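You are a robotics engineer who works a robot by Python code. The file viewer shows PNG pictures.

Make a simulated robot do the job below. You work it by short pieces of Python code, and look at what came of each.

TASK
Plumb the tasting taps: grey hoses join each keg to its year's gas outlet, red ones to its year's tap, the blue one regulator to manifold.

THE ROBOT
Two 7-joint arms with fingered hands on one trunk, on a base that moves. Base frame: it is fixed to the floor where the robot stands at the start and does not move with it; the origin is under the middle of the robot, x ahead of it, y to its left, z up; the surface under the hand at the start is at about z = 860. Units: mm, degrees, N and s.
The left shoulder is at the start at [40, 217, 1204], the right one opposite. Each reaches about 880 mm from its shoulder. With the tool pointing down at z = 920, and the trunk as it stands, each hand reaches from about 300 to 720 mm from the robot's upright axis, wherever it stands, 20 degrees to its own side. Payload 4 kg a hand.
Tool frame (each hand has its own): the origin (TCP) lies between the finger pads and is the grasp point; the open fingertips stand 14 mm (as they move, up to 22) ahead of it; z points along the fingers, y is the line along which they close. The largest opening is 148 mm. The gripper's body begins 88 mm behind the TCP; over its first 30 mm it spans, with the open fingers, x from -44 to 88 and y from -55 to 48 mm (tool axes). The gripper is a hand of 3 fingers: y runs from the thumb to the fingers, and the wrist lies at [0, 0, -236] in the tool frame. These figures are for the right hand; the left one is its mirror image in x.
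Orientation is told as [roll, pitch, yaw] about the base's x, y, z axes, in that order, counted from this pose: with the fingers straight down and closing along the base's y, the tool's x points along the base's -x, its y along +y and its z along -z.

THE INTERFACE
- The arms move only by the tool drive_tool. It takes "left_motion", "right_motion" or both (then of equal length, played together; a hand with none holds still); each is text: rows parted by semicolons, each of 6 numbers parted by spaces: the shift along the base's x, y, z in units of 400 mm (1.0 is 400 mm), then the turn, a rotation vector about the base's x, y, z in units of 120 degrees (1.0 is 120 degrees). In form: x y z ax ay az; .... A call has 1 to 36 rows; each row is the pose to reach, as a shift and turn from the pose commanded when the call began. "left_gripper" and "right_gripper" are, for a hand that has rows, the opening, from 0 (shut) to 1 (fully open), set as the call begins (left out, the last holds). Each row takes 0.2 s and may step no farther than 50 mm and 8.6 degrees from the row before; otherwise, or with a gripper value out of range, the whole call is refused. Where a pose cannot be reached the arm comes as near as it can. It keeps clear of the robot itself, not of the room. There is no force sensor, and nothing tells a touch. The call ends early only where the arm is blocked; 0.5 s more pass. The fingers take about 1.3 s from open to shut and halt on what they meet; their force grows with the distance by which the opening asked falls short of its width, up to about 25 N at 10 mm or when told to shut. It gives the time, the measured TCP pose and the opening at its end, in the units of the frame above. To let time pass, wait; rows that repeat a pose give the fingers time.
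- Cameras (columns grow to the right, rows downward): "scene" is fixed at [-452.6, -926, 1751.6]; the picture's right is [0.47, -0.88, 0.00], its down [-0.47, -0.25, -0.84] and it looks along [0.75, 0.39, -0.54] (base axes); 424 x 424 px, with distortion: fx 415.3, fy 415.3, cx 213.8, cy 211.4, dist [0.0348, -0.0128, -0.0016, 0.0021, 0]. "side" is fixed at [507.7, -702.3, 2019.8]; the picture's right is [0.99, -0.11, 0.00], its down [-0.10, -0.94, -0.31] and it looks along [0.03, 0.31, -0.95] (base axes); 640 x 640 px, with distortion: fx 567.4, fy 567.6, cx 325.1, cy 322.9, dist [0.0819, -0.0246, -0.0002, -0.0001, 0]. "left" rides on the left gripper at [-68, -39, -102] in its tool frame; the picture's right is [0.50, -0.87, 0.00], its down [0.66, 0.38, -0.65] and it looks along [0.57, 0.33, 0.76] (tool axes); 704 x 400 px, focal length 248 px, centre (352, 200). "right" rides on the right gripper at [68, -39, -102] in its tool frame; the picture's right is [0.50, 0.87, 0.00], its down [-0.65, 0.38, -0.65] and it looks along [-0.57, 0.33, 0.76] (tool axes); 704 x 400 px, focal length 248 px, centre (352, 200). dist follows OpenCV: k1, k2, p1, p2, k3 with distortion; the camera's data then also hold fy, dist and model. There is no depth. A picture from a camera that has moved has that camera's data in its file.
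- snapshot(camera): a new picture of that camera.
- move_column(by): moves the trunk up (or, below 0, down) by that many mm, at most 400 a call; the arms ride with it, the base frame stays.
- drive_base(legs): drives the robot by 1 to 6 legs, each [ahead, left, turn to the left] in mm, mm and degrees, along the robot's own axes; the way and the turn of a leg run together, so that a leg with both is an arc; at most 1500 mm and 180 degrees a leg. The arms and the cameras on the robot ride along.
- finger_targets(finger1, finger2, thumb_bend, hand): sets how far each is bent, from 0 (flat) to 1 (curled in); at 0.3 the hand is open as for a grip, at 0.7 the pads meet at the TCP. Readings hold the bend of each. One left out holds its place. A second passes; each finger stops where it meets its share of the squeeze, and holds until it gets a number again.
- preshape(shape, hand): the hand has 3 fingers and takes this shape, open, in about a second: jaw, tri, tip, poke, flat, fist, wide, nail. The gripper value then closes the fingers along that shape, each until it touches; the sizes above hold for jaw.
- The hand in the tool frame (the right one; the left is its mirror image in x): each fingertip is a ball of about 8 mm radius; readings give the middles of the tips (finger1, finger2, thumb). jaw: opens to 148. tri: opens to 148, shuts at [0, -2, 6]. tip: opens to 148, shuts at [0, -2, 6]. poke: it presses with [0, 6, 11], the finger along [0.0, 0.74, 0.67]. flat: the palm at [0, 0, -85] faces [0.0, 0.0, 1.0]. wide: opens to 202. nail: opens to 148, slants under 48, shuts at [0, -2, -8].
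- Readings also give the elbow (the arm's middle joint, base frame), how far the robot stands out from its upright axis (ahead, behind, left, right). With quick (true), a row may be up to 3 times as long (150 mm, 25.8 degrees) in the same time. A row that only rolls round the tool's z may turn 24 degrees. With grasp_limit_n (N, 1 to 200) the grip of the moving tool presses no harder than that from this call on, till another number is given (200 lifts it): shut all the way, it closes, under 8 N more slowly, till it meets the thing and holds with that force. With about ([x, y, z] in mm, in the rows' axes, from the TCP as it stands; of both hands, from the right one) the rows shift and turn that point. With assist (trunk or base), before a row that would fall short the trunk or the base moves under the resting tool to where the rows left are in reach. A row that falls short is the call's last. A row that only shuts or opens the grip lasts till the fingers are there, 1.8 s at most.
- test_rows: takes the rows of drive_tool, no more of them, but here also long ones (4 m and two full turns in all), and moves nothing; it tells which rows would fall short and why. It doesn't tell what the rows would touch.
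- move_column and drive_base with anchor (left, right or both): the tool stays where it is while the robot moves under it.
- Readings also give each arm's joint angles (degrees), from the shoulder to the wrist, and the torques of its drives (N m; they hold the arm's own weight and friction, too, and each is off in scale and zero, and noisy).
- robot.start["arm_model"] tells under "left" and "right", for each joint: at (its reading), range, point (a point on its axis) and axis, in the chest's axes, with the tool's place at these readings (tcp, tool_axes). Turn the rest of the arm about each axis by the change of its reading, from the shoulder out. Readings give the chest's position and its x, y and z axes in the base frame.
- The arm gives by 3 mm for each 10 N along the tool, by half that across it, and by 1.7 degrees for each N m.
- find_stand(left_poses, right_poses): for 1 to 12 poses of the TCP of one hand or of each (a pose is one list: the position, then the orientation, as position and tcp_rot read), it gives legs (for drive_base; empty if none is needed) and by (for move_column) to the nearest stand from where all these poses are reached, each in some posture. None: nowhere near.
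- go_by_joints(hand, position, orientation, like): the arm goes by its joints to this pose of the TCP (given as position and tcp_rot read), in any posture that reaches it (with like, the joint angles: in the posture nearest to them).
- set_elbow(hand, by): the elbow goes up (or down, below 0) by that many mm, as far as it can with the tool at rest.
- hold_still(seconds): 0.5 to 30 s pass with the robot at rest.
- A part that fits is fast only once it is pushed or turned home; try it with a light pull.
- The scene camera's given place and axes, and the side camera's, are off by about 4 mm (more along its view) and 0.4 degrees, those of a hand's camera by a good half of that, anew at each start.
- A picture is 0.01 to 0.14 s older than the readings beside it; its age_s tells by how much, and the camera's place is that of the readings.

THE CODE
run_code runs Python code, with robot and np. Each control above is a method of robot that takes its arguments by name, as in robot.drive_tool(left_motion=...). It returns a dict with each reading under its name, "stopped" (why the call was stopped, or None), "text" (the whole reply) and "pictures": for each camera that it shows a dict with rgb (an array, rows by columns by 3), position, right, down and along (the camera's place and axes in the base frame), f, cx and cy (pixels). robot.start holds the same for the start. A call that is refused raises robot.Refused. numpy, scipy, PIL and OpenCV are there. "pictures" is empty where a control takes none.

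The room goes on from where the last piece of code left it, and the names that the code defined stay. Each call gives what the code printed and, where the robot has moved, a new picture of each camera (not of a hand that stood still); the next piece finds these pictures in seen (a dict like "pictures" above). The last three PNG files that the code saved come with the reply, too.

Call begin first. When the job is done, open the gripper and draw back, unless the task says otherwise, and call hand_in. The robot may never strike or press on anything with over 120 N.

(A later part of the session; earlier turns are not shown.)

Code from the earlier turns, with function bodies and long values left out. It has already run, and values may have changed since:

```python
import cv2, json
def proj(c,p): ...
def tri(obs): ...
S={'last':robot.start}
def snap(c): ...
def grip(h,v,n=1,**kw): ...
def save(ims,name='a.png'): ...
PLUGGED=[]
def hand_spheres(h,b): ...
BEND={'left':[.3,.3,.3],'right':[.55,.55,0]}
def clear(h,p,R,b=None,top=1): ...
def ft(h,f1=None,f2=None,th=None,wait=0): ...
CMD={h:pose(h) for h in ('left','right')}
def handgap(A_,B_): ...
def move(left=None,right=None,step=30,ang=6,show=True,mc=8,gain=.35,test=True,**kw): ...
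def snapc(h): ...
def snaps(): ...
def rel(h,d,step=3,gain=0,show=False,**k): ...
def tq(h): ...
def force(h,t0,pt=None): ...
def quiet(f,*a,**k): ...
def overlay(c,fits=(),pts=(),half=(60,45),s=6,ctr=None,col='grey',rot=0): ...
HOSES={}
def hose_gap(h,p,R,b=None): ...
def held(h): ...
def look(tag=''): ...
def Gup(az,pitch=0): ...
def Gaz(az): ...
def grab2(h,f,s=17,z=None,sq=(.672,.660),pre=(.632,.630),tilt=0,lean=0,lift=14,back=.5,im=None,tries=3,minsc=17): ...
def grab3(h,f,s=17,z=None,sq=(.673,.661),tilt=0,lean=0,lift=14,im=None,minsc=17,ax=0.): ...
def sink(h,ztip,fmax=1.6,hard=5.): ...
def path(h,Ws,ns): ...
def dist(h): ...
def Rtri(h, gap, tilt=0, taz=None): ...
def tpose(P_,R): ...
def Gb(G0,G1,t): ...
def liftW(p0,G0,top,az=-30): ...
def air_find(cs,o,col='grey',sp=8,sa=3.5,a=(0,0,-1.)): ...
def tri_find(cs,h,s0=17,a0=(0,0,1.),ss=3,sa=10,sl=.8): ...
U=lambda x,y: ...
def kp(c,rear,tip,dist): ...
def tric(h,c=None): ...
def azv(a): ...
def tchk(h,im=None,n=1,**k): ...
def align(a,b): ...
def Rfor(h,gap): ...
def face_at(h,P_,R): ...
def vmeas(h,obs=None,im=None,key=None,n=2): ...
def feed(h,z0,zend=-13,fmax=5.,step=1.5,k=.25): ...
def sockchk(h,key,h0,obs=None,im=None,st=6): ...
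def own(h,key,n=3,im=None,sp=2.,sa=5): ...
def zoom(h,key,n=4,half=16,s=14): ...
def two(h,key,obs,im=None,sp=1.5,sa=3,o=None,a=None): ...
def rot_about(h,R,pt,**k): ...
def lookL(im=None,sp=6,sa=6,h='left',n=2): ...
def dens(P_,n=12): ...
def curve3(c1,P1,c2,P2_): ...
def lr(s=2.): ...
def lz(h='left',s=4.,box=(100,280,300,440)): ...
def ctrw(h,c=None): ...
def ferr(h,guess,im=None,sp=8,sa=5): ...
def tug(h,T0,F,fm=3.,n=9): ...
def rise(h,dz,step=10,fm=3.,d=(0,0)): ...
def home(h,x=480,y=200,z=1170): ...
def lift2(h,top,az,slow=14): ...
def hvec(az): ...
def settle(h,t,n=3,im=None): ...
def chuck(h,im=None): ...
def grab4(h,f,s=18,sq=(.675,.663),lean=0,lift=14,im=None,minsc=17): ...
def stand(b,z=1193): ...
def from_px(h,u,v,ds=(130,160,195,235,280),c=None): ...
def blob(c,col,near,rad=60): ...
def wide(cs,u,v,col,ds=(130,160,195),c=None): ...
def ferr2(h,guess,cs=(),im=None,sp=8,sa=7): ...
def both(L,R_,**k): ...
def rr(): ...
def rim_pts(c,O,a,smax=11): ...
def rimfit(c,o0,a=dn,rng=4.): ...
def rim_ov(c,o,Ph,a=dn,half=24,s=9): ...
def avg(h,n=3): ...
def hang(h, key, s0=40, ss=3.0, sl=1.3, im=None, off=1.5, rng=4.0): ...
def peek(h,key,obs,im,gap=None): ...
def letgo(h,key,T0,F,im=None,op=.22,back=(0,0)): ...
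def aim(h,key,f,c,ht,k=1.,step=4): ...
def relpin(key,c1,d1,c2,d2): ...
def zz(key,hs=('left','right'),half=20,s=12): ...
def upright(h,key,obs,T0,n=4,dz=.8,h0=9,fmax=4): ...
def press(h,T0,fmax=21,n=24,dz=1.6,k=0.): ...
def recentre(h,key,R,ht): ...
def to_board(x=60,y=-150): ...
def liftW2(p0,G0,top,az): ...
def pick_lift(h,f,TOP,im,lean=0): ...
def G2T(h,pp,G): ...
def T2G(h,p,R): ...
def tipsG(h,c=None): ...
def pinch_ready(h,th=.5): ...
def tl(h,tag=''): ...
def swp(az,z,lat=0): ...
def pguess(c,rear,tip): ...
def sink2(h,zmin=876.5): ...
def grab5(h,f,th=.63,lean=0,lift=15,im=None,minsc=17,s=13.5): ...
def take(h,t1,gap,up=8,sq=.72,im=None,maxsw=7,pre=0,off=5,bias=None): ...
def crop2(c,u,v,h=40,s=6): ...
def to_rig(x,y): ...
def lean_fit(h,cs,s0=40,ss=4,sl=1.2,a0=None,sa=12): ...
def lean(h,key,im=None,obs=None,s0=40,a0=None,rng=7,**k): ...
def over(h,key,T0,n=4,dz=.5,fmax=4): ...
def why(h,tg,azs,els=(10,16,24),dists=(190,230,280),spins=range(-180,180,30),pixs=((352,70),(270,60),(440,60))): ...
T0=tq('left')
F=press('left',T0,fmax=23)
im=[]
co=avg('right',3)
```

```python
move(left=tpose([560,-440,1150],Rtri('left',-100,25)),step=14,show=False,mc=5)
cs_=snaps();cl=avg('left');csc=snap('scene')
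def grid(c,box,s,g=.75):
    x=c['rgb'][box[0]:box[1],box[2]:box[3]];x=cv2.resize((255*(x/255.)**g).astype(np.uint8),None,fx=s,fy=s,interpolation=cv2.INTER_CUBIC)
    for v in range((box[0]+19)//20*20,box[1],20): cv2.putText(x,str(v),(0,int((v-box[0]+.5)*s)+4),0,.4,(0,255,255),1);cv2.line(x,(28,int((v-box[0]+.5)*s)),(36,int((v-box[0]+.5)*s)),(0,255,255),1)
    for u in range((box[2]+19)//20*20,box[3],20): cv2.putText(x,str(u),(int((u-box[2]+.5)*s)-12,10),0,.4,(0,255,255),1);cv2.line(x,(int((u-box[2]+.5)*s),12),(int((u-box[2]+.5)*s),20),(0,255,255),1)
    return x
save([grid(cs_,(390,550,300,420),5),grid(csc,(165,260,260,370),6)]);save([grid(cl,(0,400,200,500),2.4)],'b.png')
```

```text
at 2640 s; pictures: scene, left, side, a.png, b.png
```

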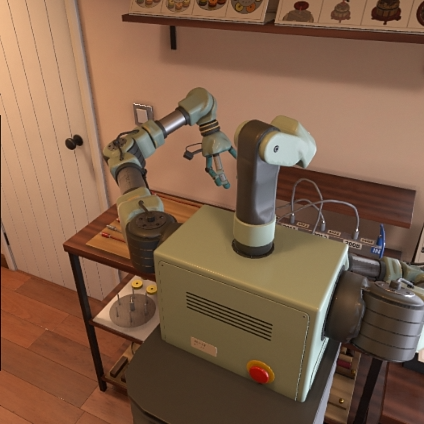

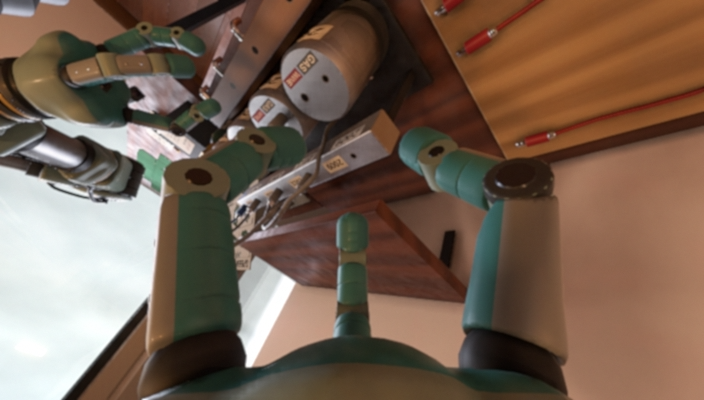

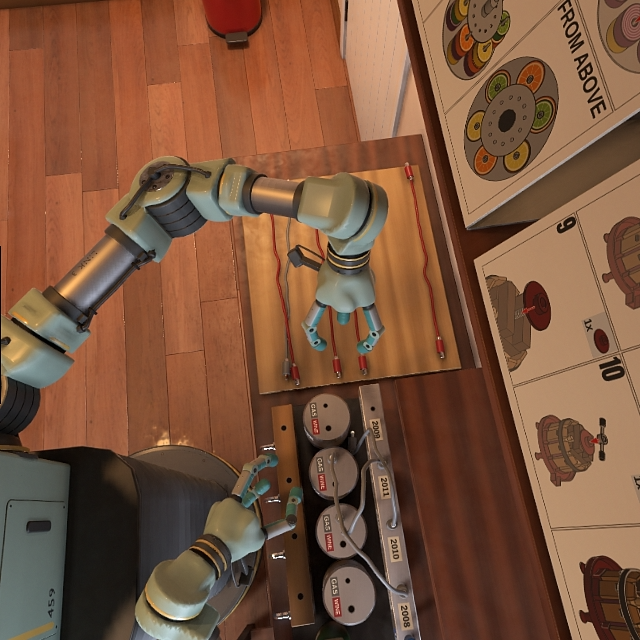

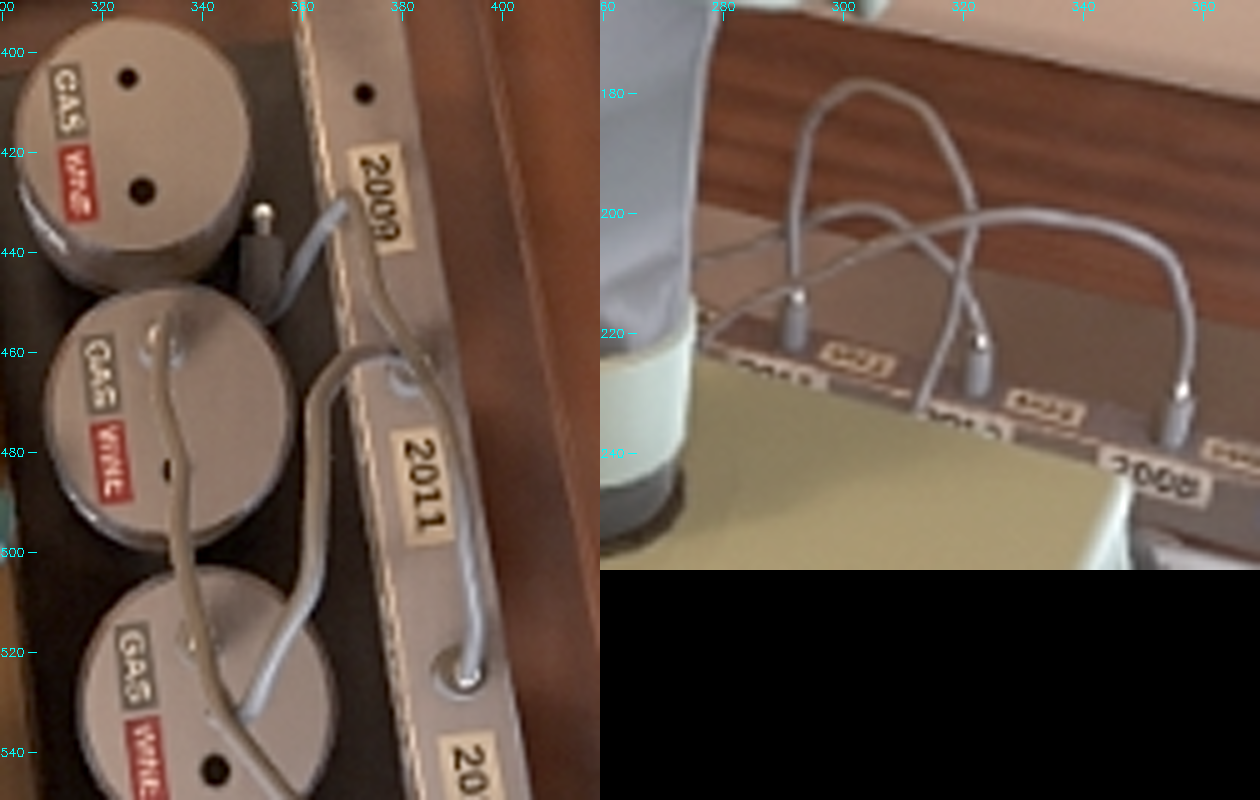

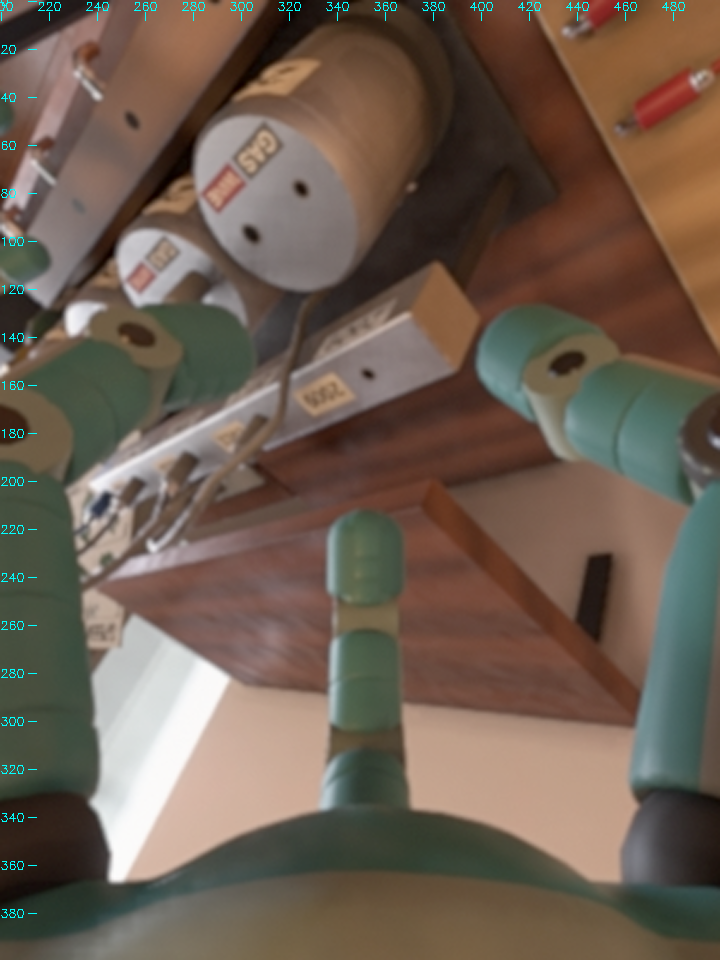

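```python
PL=[(330,122),(324,138),(319,155),(317,170),(310,181),(298,193),(286,207),(277,222)]
PS=[(354,453),(358,446),(362,438),(366,432),(369,429),(372,436),(374,448),(380,458),(387,468),(391,482),(393,498),(395,514)]
for r in curve3(cl,PL,cs_,PS): print(r[0].round(),round(r[1],1),r[2])
PC=[(276,208),(284,205),(292,202),(302,199),(310,202),(317,208),(322,218)]
for r in curve3(csc,PC,cs_,PS+[(394,522)]): print('sc',r[0].round(),round(r[1],1),r[2])
print(tri([(cl,371,77),(cs_,352,432)]))
```

```text
[ 575. -600.  964.] 0.1 5
[ 579. -594.  999.] 0.0 13
[ 584. -587. 1032.] 0.3 22
[ 603. -612. 1032.] 0.0 62
[ 608. -625. 1045.] 0.0 72
[ 621. -676. 1043.] 0.0 113
[ 617. -676. 1075.] 0.1 112
[ 613. -660. 1108.] 0.0 98
sc [ 580. -593. 1084.] 0.3 22
sc [ 595. -612. 1091.] 0.1 58
sc [ 604. -633. 1104.] 0.3 76
sc [ 612. -660. 1117.] 0.2 99
sc [ 612. -684. 1113.] 0.4 120
sc [ 615. -707. 1098.] 0.2 139
sc [ 614. -726. 1069.] 0.0 155
(array([ 574.99, -557.12,  877.08]), array([1.18, 1.18]))
at 2640 s; pictures: none, as the robot has not moved
```

```python
def crv(c1,P1,c2,P2,show=True):
    r=curve3(c1,P1,c2,P2)
    if show: print([(x[0].round().astype(int).tolist(),round(x[1],1)) for x in r])
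    return np.array([x[0] for x in r])
B_=crv(csc,[(292,200),(293,186),(297,181),(303,178),(310,180),(316,187),(320,196),(322,203),(319,214),(316,224)],cs_,[(381,463),(378,459),(372,459),(366,463),(363,470),(362,485),(362,500),(360,511),(355,520),(351,528),(348,533)])
save([grid(cs_,(440,640,300,440),4.5)])
```

```text
[([599, -633, 1113], np.float64(0.1)), ([578, -637, 1172], np.float64(0.0)), ([566, -650, 1197], np.float64(0.3)), ([562, -667, 1213], np.float64(0.2)), ([559, -687, 1213], np.float64(0.1)), ([553, -708, 1199], np.float64(0.1)), ([542, -724, 1182], np.float64(0.2)), ([537, -732, 1164], np.float64(2.4)), ([541, -730, 1126], np.float64(0.1)), ([546, -725, 1087], np.float64(0.3))]
at 2640 s; pictures: a.png
```

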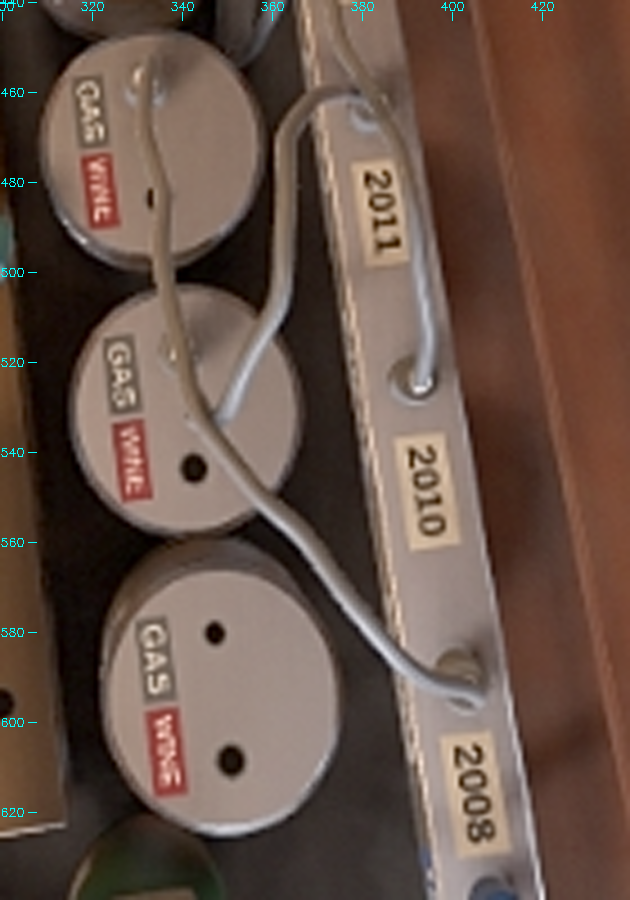

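```python
HOSES['B']=dens([(607,-635,1067),(599,-633,1113),(578,-637,1172),(566,-650,1197),(562,-667,1213),(559,-687,1213),(550,-708,1199),(540,-724,1170),(534,-724,1115),(528,-712,1042)],4)
C_=crv(csc,[(357,216),(355,208),(347,203),(333,200),(318,202),(303,207),(290,213),(279,219)],cs_,[(406,594),(398,594),(386,587),(375,573),(365,558),(352,544),(343,531),(338,513),(335,495),(335,478),(332,464)])
HOSES['C']=dens(np.vstack([[613,-825,1067],C_,[525,-617,1042]]),4)
A_=dens([(611,-730,1067),(615,-707,1098),(612,-684,1113),(612,-660,1115),(606,-633,1103),(598,-610,1084),(590,-592,1058),(584,-587,1032),(579,-594,999),(575,-600,964),(575,-600,900)],6)
HOSES.pop('A',None)
def seg_gap(h,p,R,X,b):
    sp,_=hand_spheres(h,[b]*3);w=sp[:,:3]@R.T+p;return float((np.linalg.norm(w[:,None]-X[None],axis=2)-sp[:,3,None]).min()-3)
out=[]
for Q in ([590,-592,1058],[593,-599,1069],[587,-588,1046]):
  for g in range(-150,-40,10):
    for ti in (10,20,30,40):
      for taz in (90,120,150,180):
        R=Rtri('left',g,ti,taz);p,R=tpose(Q,R)
        c1=min(clear('left',p,R,b=[b]*3)[0] for b in (.58,.69))
        if c1<2: continue
        out.append((round(min(c1,seg_gap('left',p,R,A_,.58)*1.,seg_gap('left',p,R,HOSES['B'],.58)+8),1),Q,g,ti,taz,c1,round(seg_gap('left',p,R,A_,.58),1),round(seg_gap('left',p,R,HOSES['B'],.58),1),round(seg_gap('left',p,R,HOSES['B'],.69),1),round(seg_gap('left',p,R,HOSES['C'],.58),1)))
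out.sort(key=lambda x:-x[0])
for x in out[:14]: print(x)
```

```text
[([605, -821, 1110], np.float64(0.1)), ([591, -813, 1142], np.float64(0.0)), ([572, -792, 1162], np.float64(0.1)), ([551, -758, 1173], np.float64(0.1)), ([529, -724, 1169], np.float64(0.4)), ([525, -687, 1145], np.float64(0.6)), ([528, -652, 1113], np.float64(0.3)), ([525, -626, 1085], np.float64(7.5))]
(12.3, [590, -592, 1058], -50, 30, 180, 12.3, 12.4, 12.6, 12.6, 2.0)
(11.8, [590, -592, 1058], -60, 30, 180, 11.8, 11.8, 14.0, 14.0, -2.9)
(10.2, [590, -592, 1058], -80, 20, 150, 10.2, 11.2, 15.5, 15.5, -0.7)
(10.1, [590, -592, 1058], -70, 20, 180, 10.4, 12.7, 2.1, 2.1, -1.2)
(10.1, [593, -599, 1069], -60, 30, 180, 12.1, 10.1, 6.2, 6.2, -1.7)
(9.8, [590, -592, 1058], -70, 30, 180, 12.4, 9.8, 12.4, 12.4, -9.3)
(9.8, [593, -599, 1069], -70, 30, 180, 16.1, 9.8, 4.3, 4.3, -7.4)
(9.5, [593, -599, 1069], -80, 20, 150, 9.5, 10.7, 8.6, 8.6, 1.8)
(9.4, [593, -599, 1069], -90, 20, 120, 9.4, 9.5, 14.2, 16.2, 11.3)
(9.2, [590, -592, 1058], -90, 20, 150, 11.7, 9.2, 15.5, 15.5, 0.6)
(9.2, [590, -592, 1058], -60, 40, 180, 9.2, 9.3, 26.0, 26.4, -12.5)
(9.0, [590, -592, 1058], -50, 40, 180, 9.0, 10.7, 22.0, 25.3, -8.5)
(8.8, [590, -592, 1058], -80, 20, 180, 12.6, 11.1, 0.8, 0.8, -7.7)
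(8.8, [590, -592, 1058], -50, 20, 180, 9.9, 14.0, 0.8, 0.8, 11.0)
at 2640 s; pictures: none, as the robot has not moved
```

```python
RA=Rtri('left',-75,25,135);Q=np.array([591,-594,1061.])
grip('left',.32);BEND['left']=[.58]*3
for d,dz in ((55,15),(30,8),(15,4),(0,0)):
    P1=tpose(Q-hvec(-75)*d+[0,0,dz],RA);print(d,clear('left',*P1),round(seg_gap('left',*P1,A_,.58),1),round(hose_gap('left',*P1),1),round(handgap(P1,CMD['right'])))
move(right=(CMD['right'][0]+[0,10,35],None),step=10,show=False)
move(left=tpose(Q-hvec(-75)*45+[0,0,14],RA),step=12,show=False,mc=5)
cl=avg('left');co=avg('right');cs_=snaps()
def ovl(c,X,box,s):
    x=grid(c,box,s)
    for uv in proj(c,X): cv2.circle(x,(int((uv[0]-box[2]+.5)*s),int((uv[1]-box[0]+.5)*s)),1,(0,255,0),-1)
    return x
save([ovl(cl,A_,(80,260,250,400),4),ovl(co,A_,(0,180,140,320),4)])
```

```text
55 (24.7, 'shelf', 'f2_1') 38.3 44.8 99
30 (17.1, 'shelf', 'f2_1') 19.8 24.3 95
15 (13.1, 'shelf', 'f2_1') 14.1 14.2 90
0 (9.0, 'man', 'f3_2') 10.9 5.2 80
at 2645 s; pictures: scene, right, left, side, a.png
```

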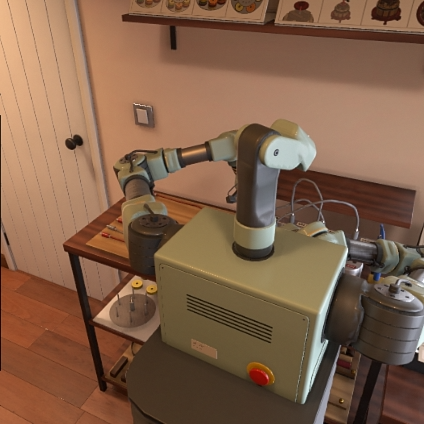

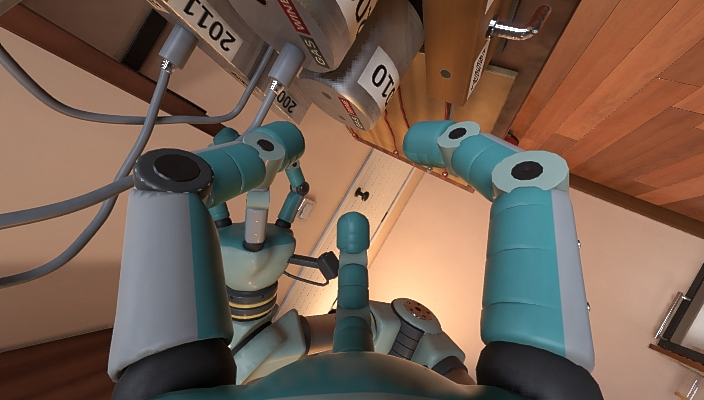

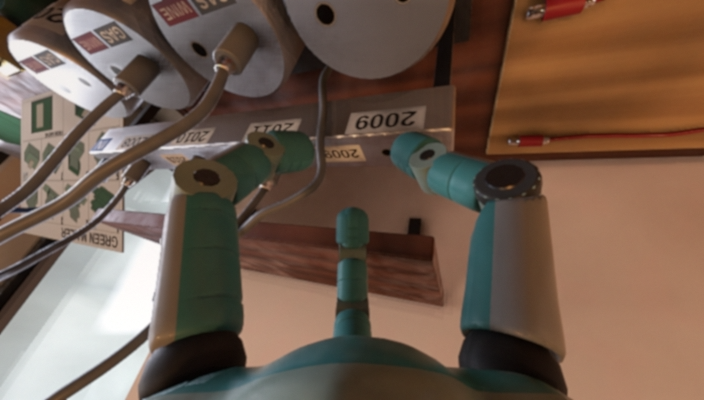

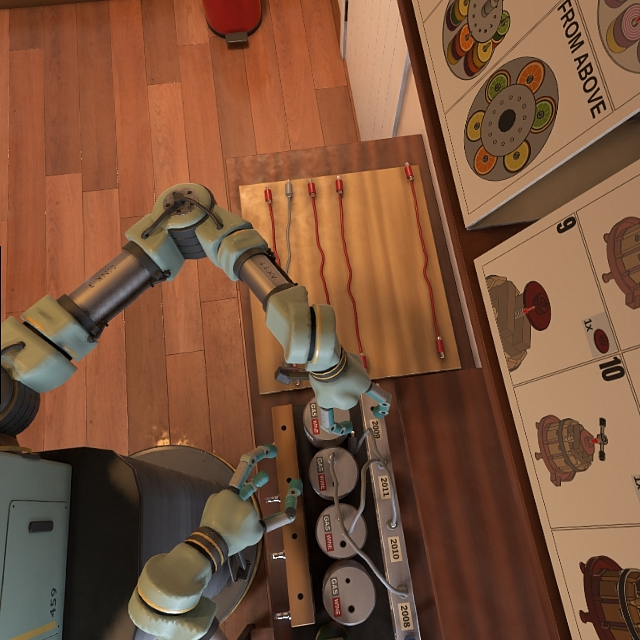

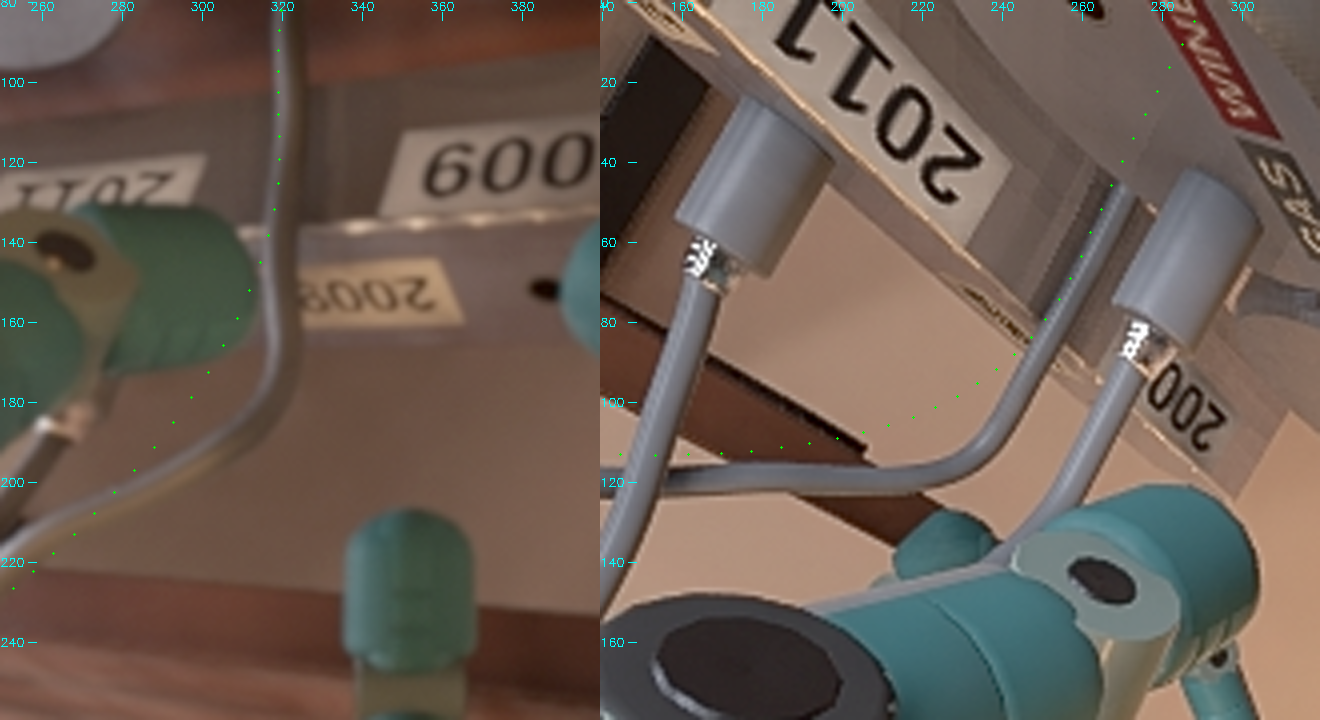

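```python
X=crv(cl,[(321,105),(321,120),(320,140),(320,155),(320,167),(318,177),(312,186),(298,195),(280,203),(262,210)],co,[(271,48),(262,65),(253,82),(244,98),(237,110),(228,117),(215,120),(195,119),(175,119),(155,120),(140,119)]);print(cl.get('nh'),cl['d'],co.get('nh'),co.get('d'))
```

```text
[([579, -589, 1009], np.float64(0.1)), ([581, -586, 1022], np.float64(0.1)), ([584, -583, 1038], np.float64(0.4)), ([587, -581, 1050], np.float64(0.1)), ([589, -579, 1058], np.float64(0.5)), ([590, -579, 1065], np.float64(0.2)), ([591, -582, 1072], np.float64(0.0)), ([591, -590, 1079], np.float64(0.4)), ([592, -602, 1085], np.float64(0.3)), ([592, -614, 1091], np.float64(0.0))]
2 [-2.79  0.8  -1.34] 3 [-4.7   0.46 -0.24]
at 2645 s; pictures: none, as the robot has not moved
```

```python
Q=np.array([589.5,-580,1063.]);d=Q-ctrw('left',cl);print(d,clear('left',CMD['left'][0]+d,CMD['left'][1]))
quiet(rel,'left',d,step=5);cl=avg('left');co=avg('right');m=ctrw('left',cl);print(m,cl.get('nh'))
save([overlay(cl,pts=[m],half=(70,60),s=4),overlay(co,pts=[m],half=(70,60),s=4)])
```

```text
[ 13.11 -30.53 -11.13] (7.6, 'shelf', 'f2_1')
[ 588.85 -579.11 1064.27] 1
at 2647 s; pictures: scene, left, side, a.png
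```

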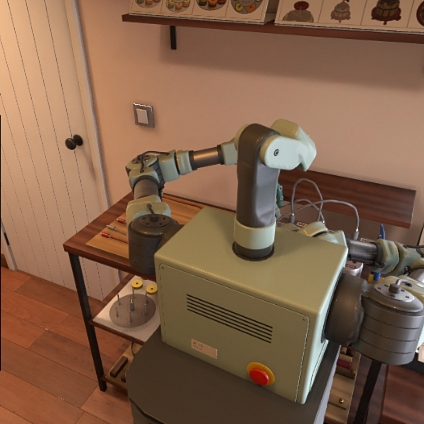

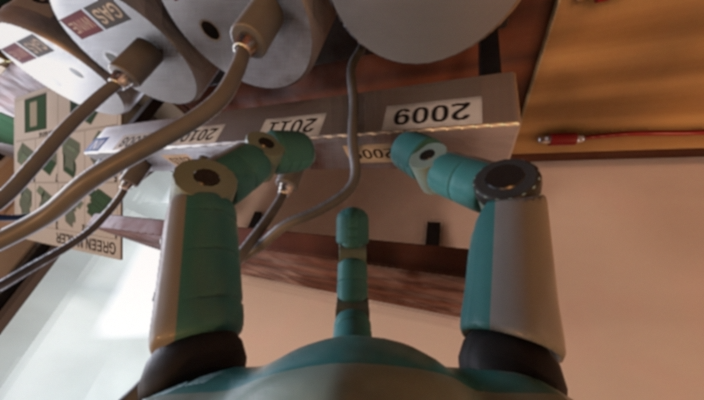

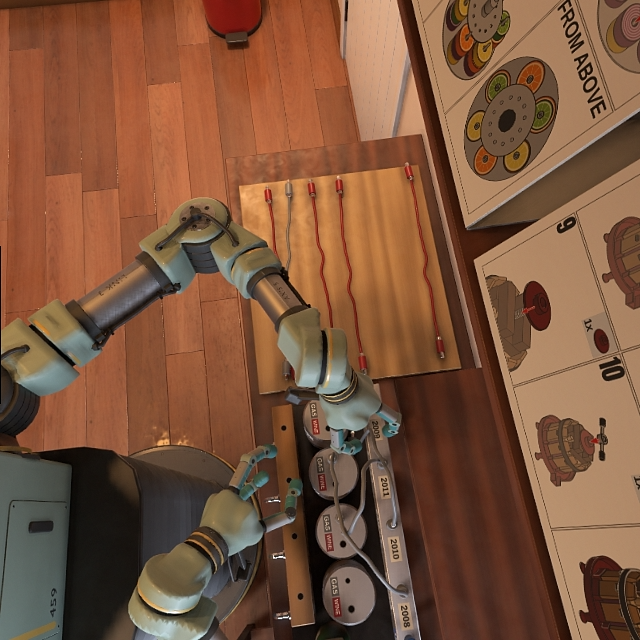

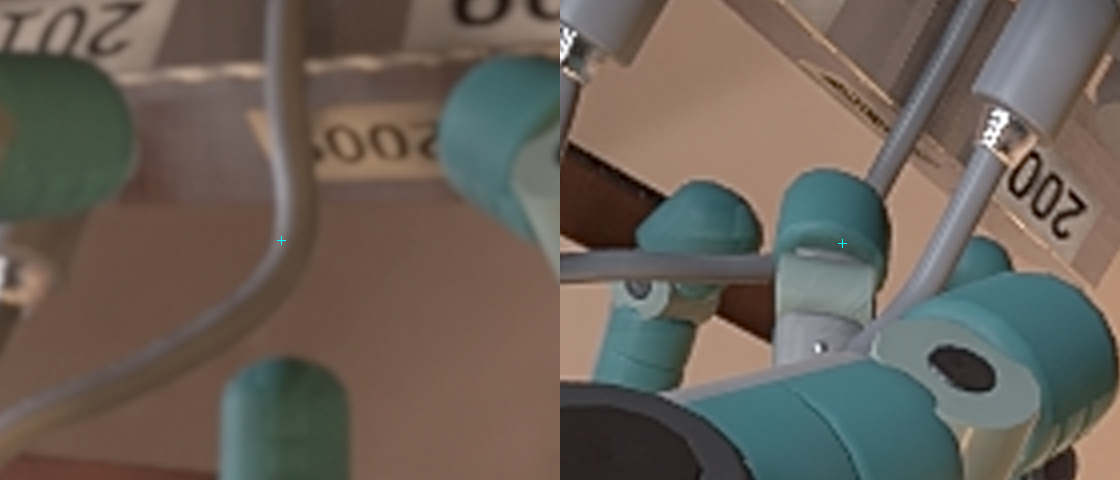

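```python
quiet(rel,'left',[0,1.5,-2],step=3)
ft('left',.66,.66,.655);ft('left',.697,.697,.692);BEND['left']=[.68]*3;rr();print(S['last']['left_fingertips'])
cl=avg('left');co=avg('right');m=ctrw('left',cl)
save([overlay(cl,pts=[m],half=(70,60),s=4),overlay(co,pts=[m],half=(70,60),s=4)])
```

```text
left [ 591. -578. 1063.] r [11.4 12.2 11.8] [82, 44, -73, 106, 108, -94, 15]
  right [ 435. -632. 1071.] r [35.5 36.8 35.9] [70, 16, -82, 142, 61, -108, 5]
[[-10.0, 5.4, 7.4], [10.3, 6.5, 5.6], [0.5, -11.8, 6.6]]
at 2650 s; pictures: scene, left, side, a.png
```

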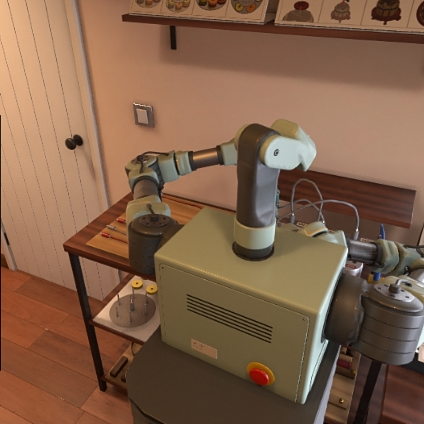

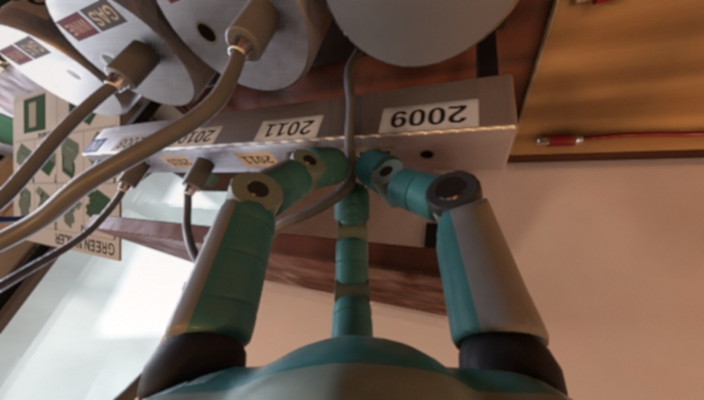

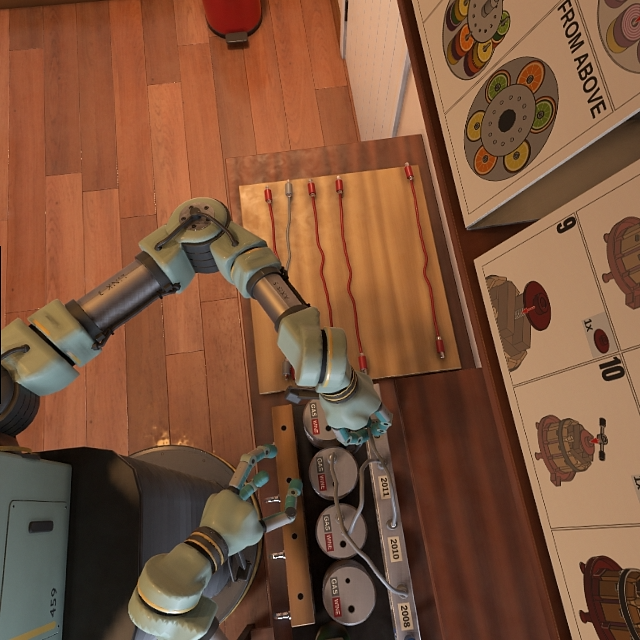

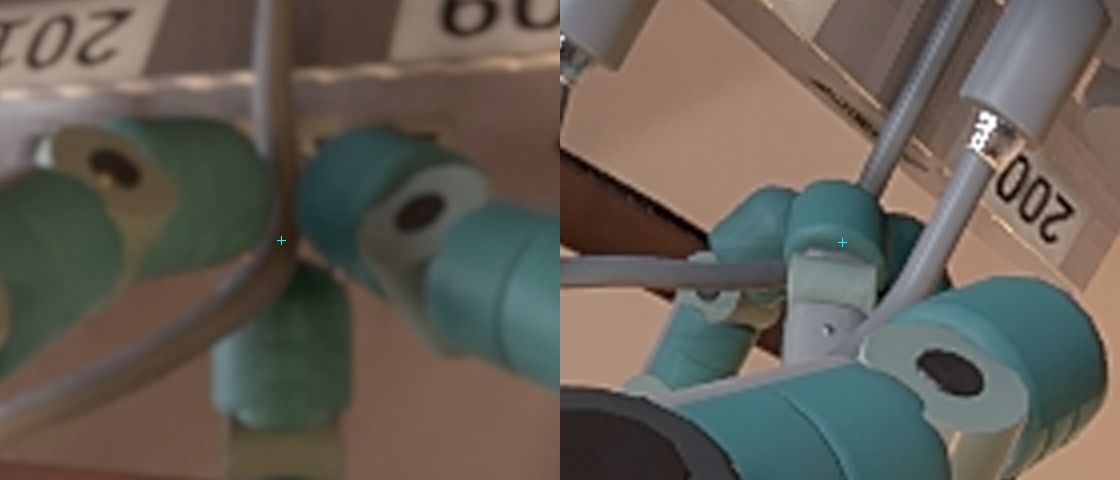

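```python
T0=tq('left');RA2=Rtri('left',-75,15,135)
move(left=tpose([584,-580,1130],RA2),step=4,ang=1,show=False,mc=3);print(force('left',T0).round(1));rr()
cs_=snaps();save([grid(cs_,(390,550,300,420),4),lz('left',s=2.5,box=(20,280,220,460))])
```

```text
[-0.3 -0.1 -0.5]
  left [ 584. -578. 1131.] r [11.4 10.6 11.8] [97, 38, -80, 98, 128, -108, 21]
  right [ 436. -632. 1071.] r [35.5 36.8 35.9] [70, 16, -82, 142, 61, -108, 5]
[[-10, 5, 7], [9, 6, 6], [0, -12, 7]]
at 2654 s; pictures: scene, left, side, a.png
```

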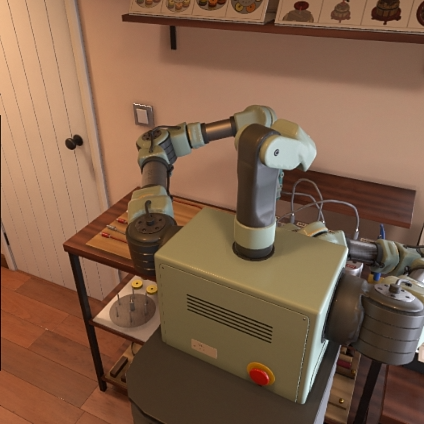

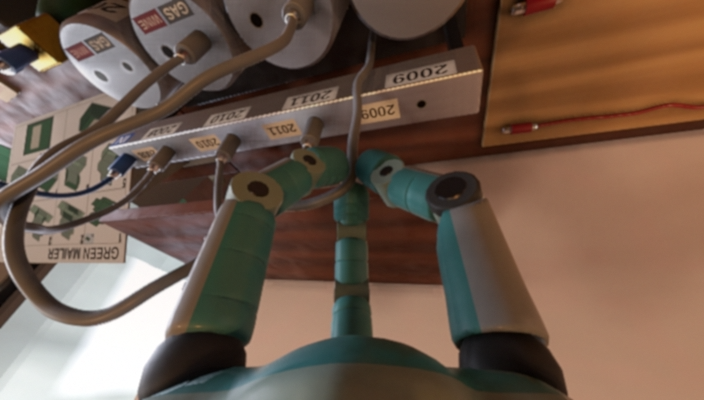

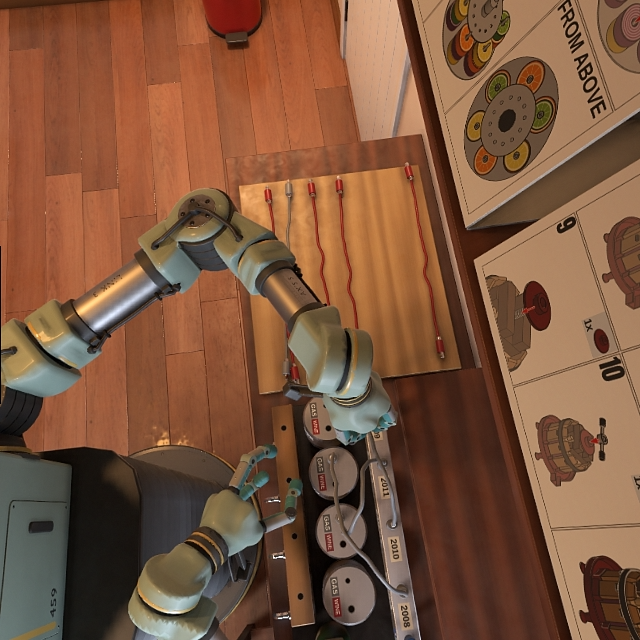

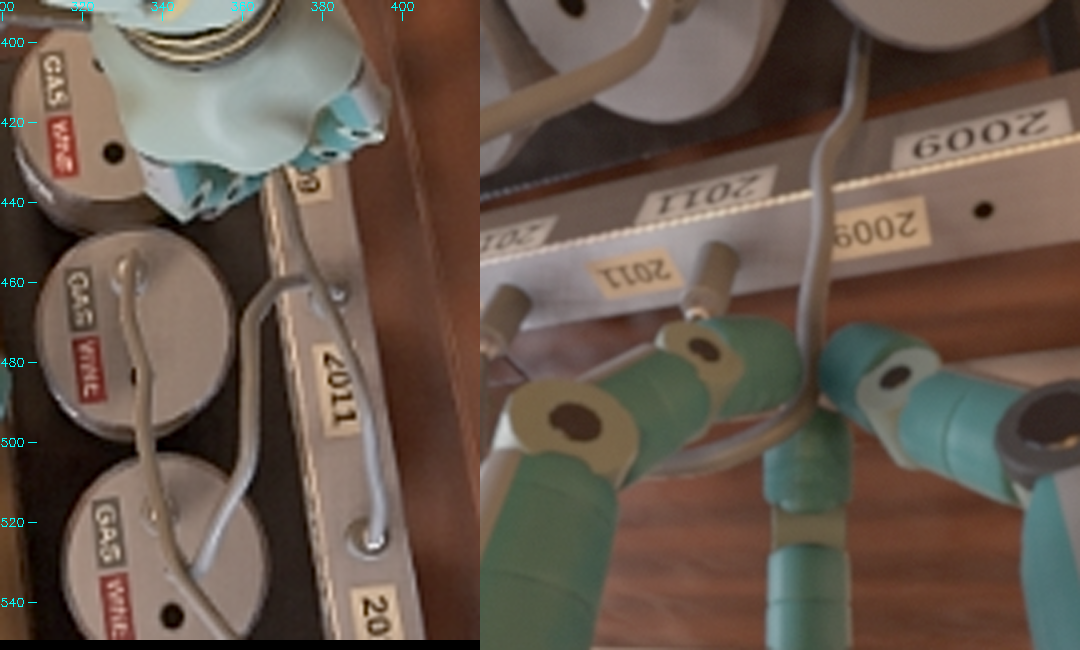

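```python
for z in (1165,1200,1225):
    T0=tq('left');move(left=tpose([580,-578,z],RA2),step=4,ang=1,show=False,mc=3);print(z,force('left',T0).round(1))
rr();co=snapc('right');save([grid(co,(0,260,100,400),2.6),lz('left',s=2.5,box=(20,280,220,460))])
```

```text
1165 [-0.3 -0.1  0. ]
1200 [-0.1  0.4  0.5]
1225 [-0.2  0.2  0.3]
  left [ 580. -577. 1226.] r [10.1  9.7  9.5] [109, 35, -82, 91, 141, -116, 22]
  right [ 435. -632. 1071.] r [35.5 36.8 35.9] [70, 16, -82, 142, 61, -108, 5]
[[-9, 5, 7], [8, 5, 6], [0, -10, 6]]
at 2662 s; pictures: scene, left, side, a.png
```

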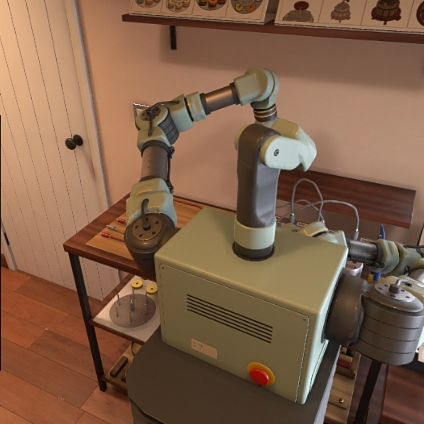

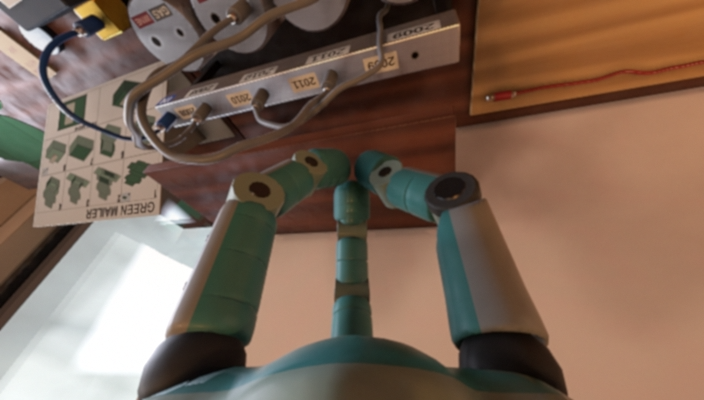

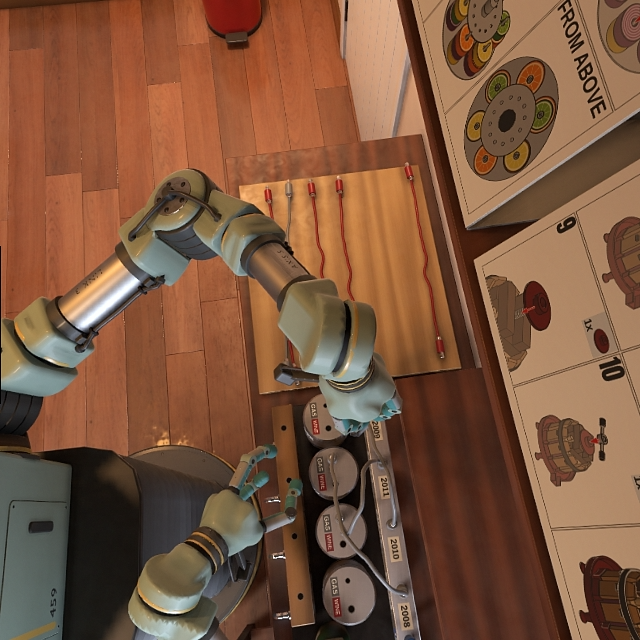

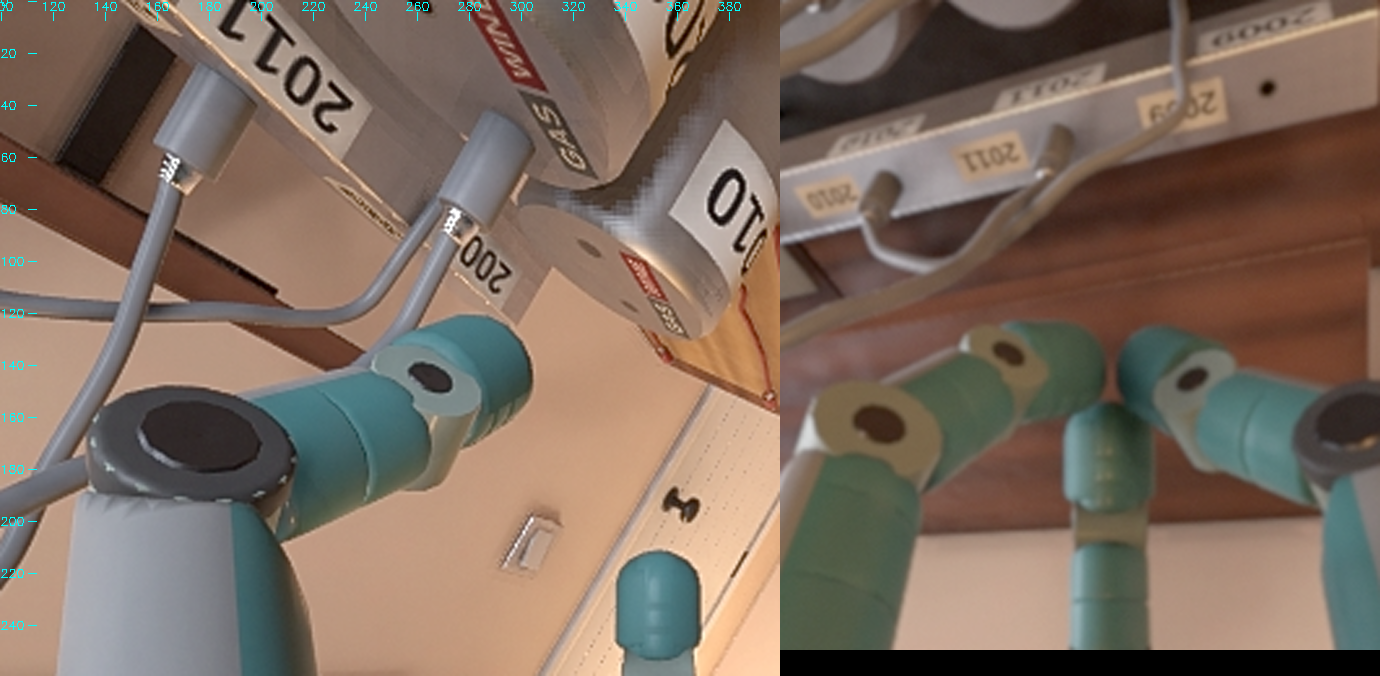

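```python
grip('left',.32);BEND['left']=[.58]*3
move(left=tpose(Q-hvec(-75)*45+[0,0,40],RA),step=12,show=False,mc=5)
move(left=tpose(Q-hvec(-75)*32+[0,0,10],RA),step=8,show=False,mc=5)
cl=avg('left');co=avg('right');print(cl.get('nh'),cl['d'],co.get('nh'),co.get('d'))
save([grid(cl,(80,260,250,400),4),grid(co,(0,180,140,320),4)])
```

```text
1 [-3.25 -0.17 -1.12] 3 [-4.58  0.48 -0.1 ]
at 2667 s; pictures: scene, left, side, a.png
```

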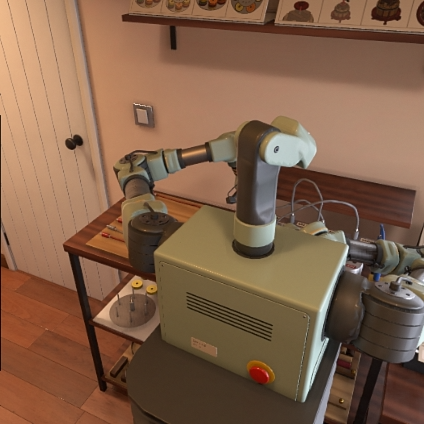

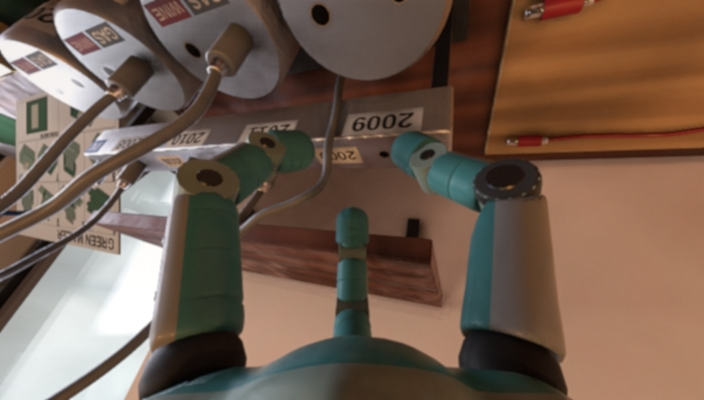

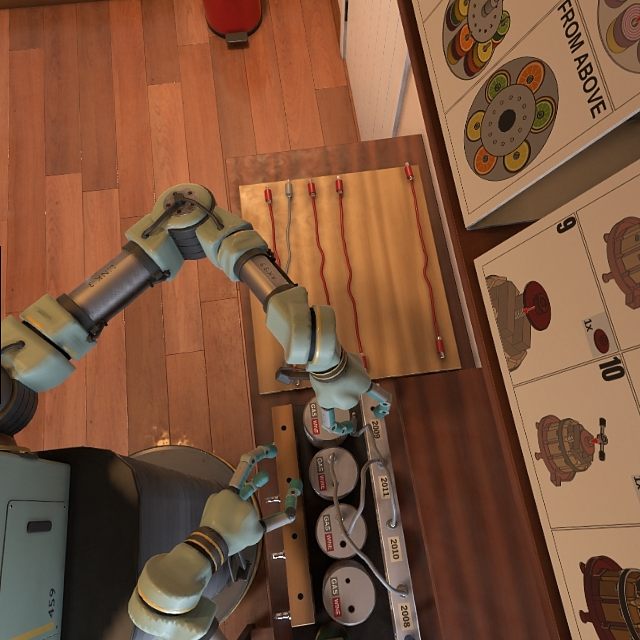

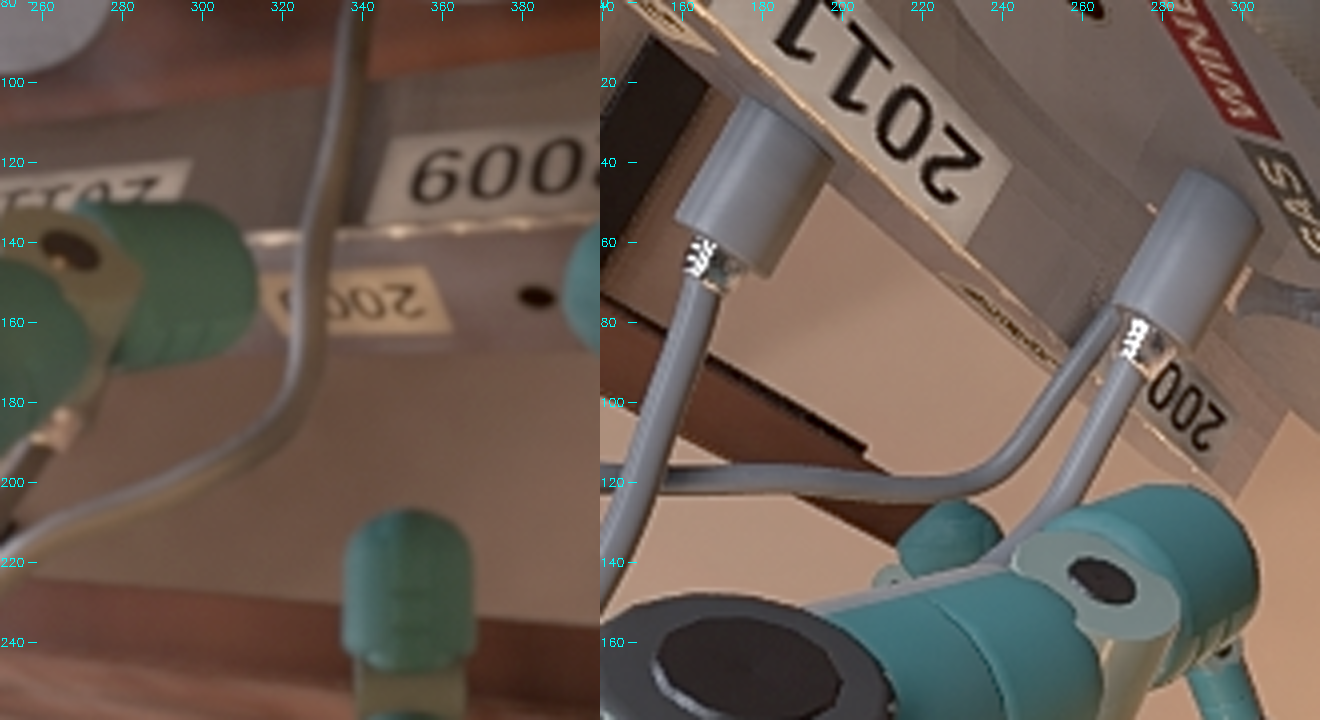

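```python
X=crv(cl,[(332,125),(328,140),(327,155),(326,167),(324,178),(317,188),(303,197)],co,[(266,78),(258,92),(250,104),(243,114),(234,120),(222,122),(205,120),(185,119)])
Q=X[np.argmin(abs(X[:,2]-1058))];ey=CMD['left'][1][:,1];d=Q+ey*6-ctrw('left',cl);print(Q,d,clear('left',CMD['left'][0]+d,CMD['left'][1]))
quiet(rel,'left',d,step=5);cl=avg('left');m=ctrw('left',cl);im=[overlay(cl,pts=[m],half=(60,50),s=4)]
ft('left',.72,.72,.58);print(S['last']['left_fingertips']);im.append(overlay(avg('left'),pts=[m],half=(60,50),s=4));save(im)
```

```text
[([583, -574, 1025], np.float64(0.0)), ([584, -574, 1038], np.float64(0.2)), ([586, -572, 1049], np.float64(0.4)), ([588, -571, 1058], np.float64(0.2)), ([590, -572, 1065], np.float64(0.2)), ([591, -575, 1071], np.float64(0.3)), ([592, -584, 1078], np.float64(0.4))]
[ 587.74 -571.37 1057.66] [ 10.88 -29.1  -11.97] (8.0, 'shelf', 'f2_1')
[[-5.8, 2.9, 5.5], [7.1, 3.4, 4.7], [0.3, -31.9, 6.7]]
at 2670 s; pictures: scene, left, side, a.png
```

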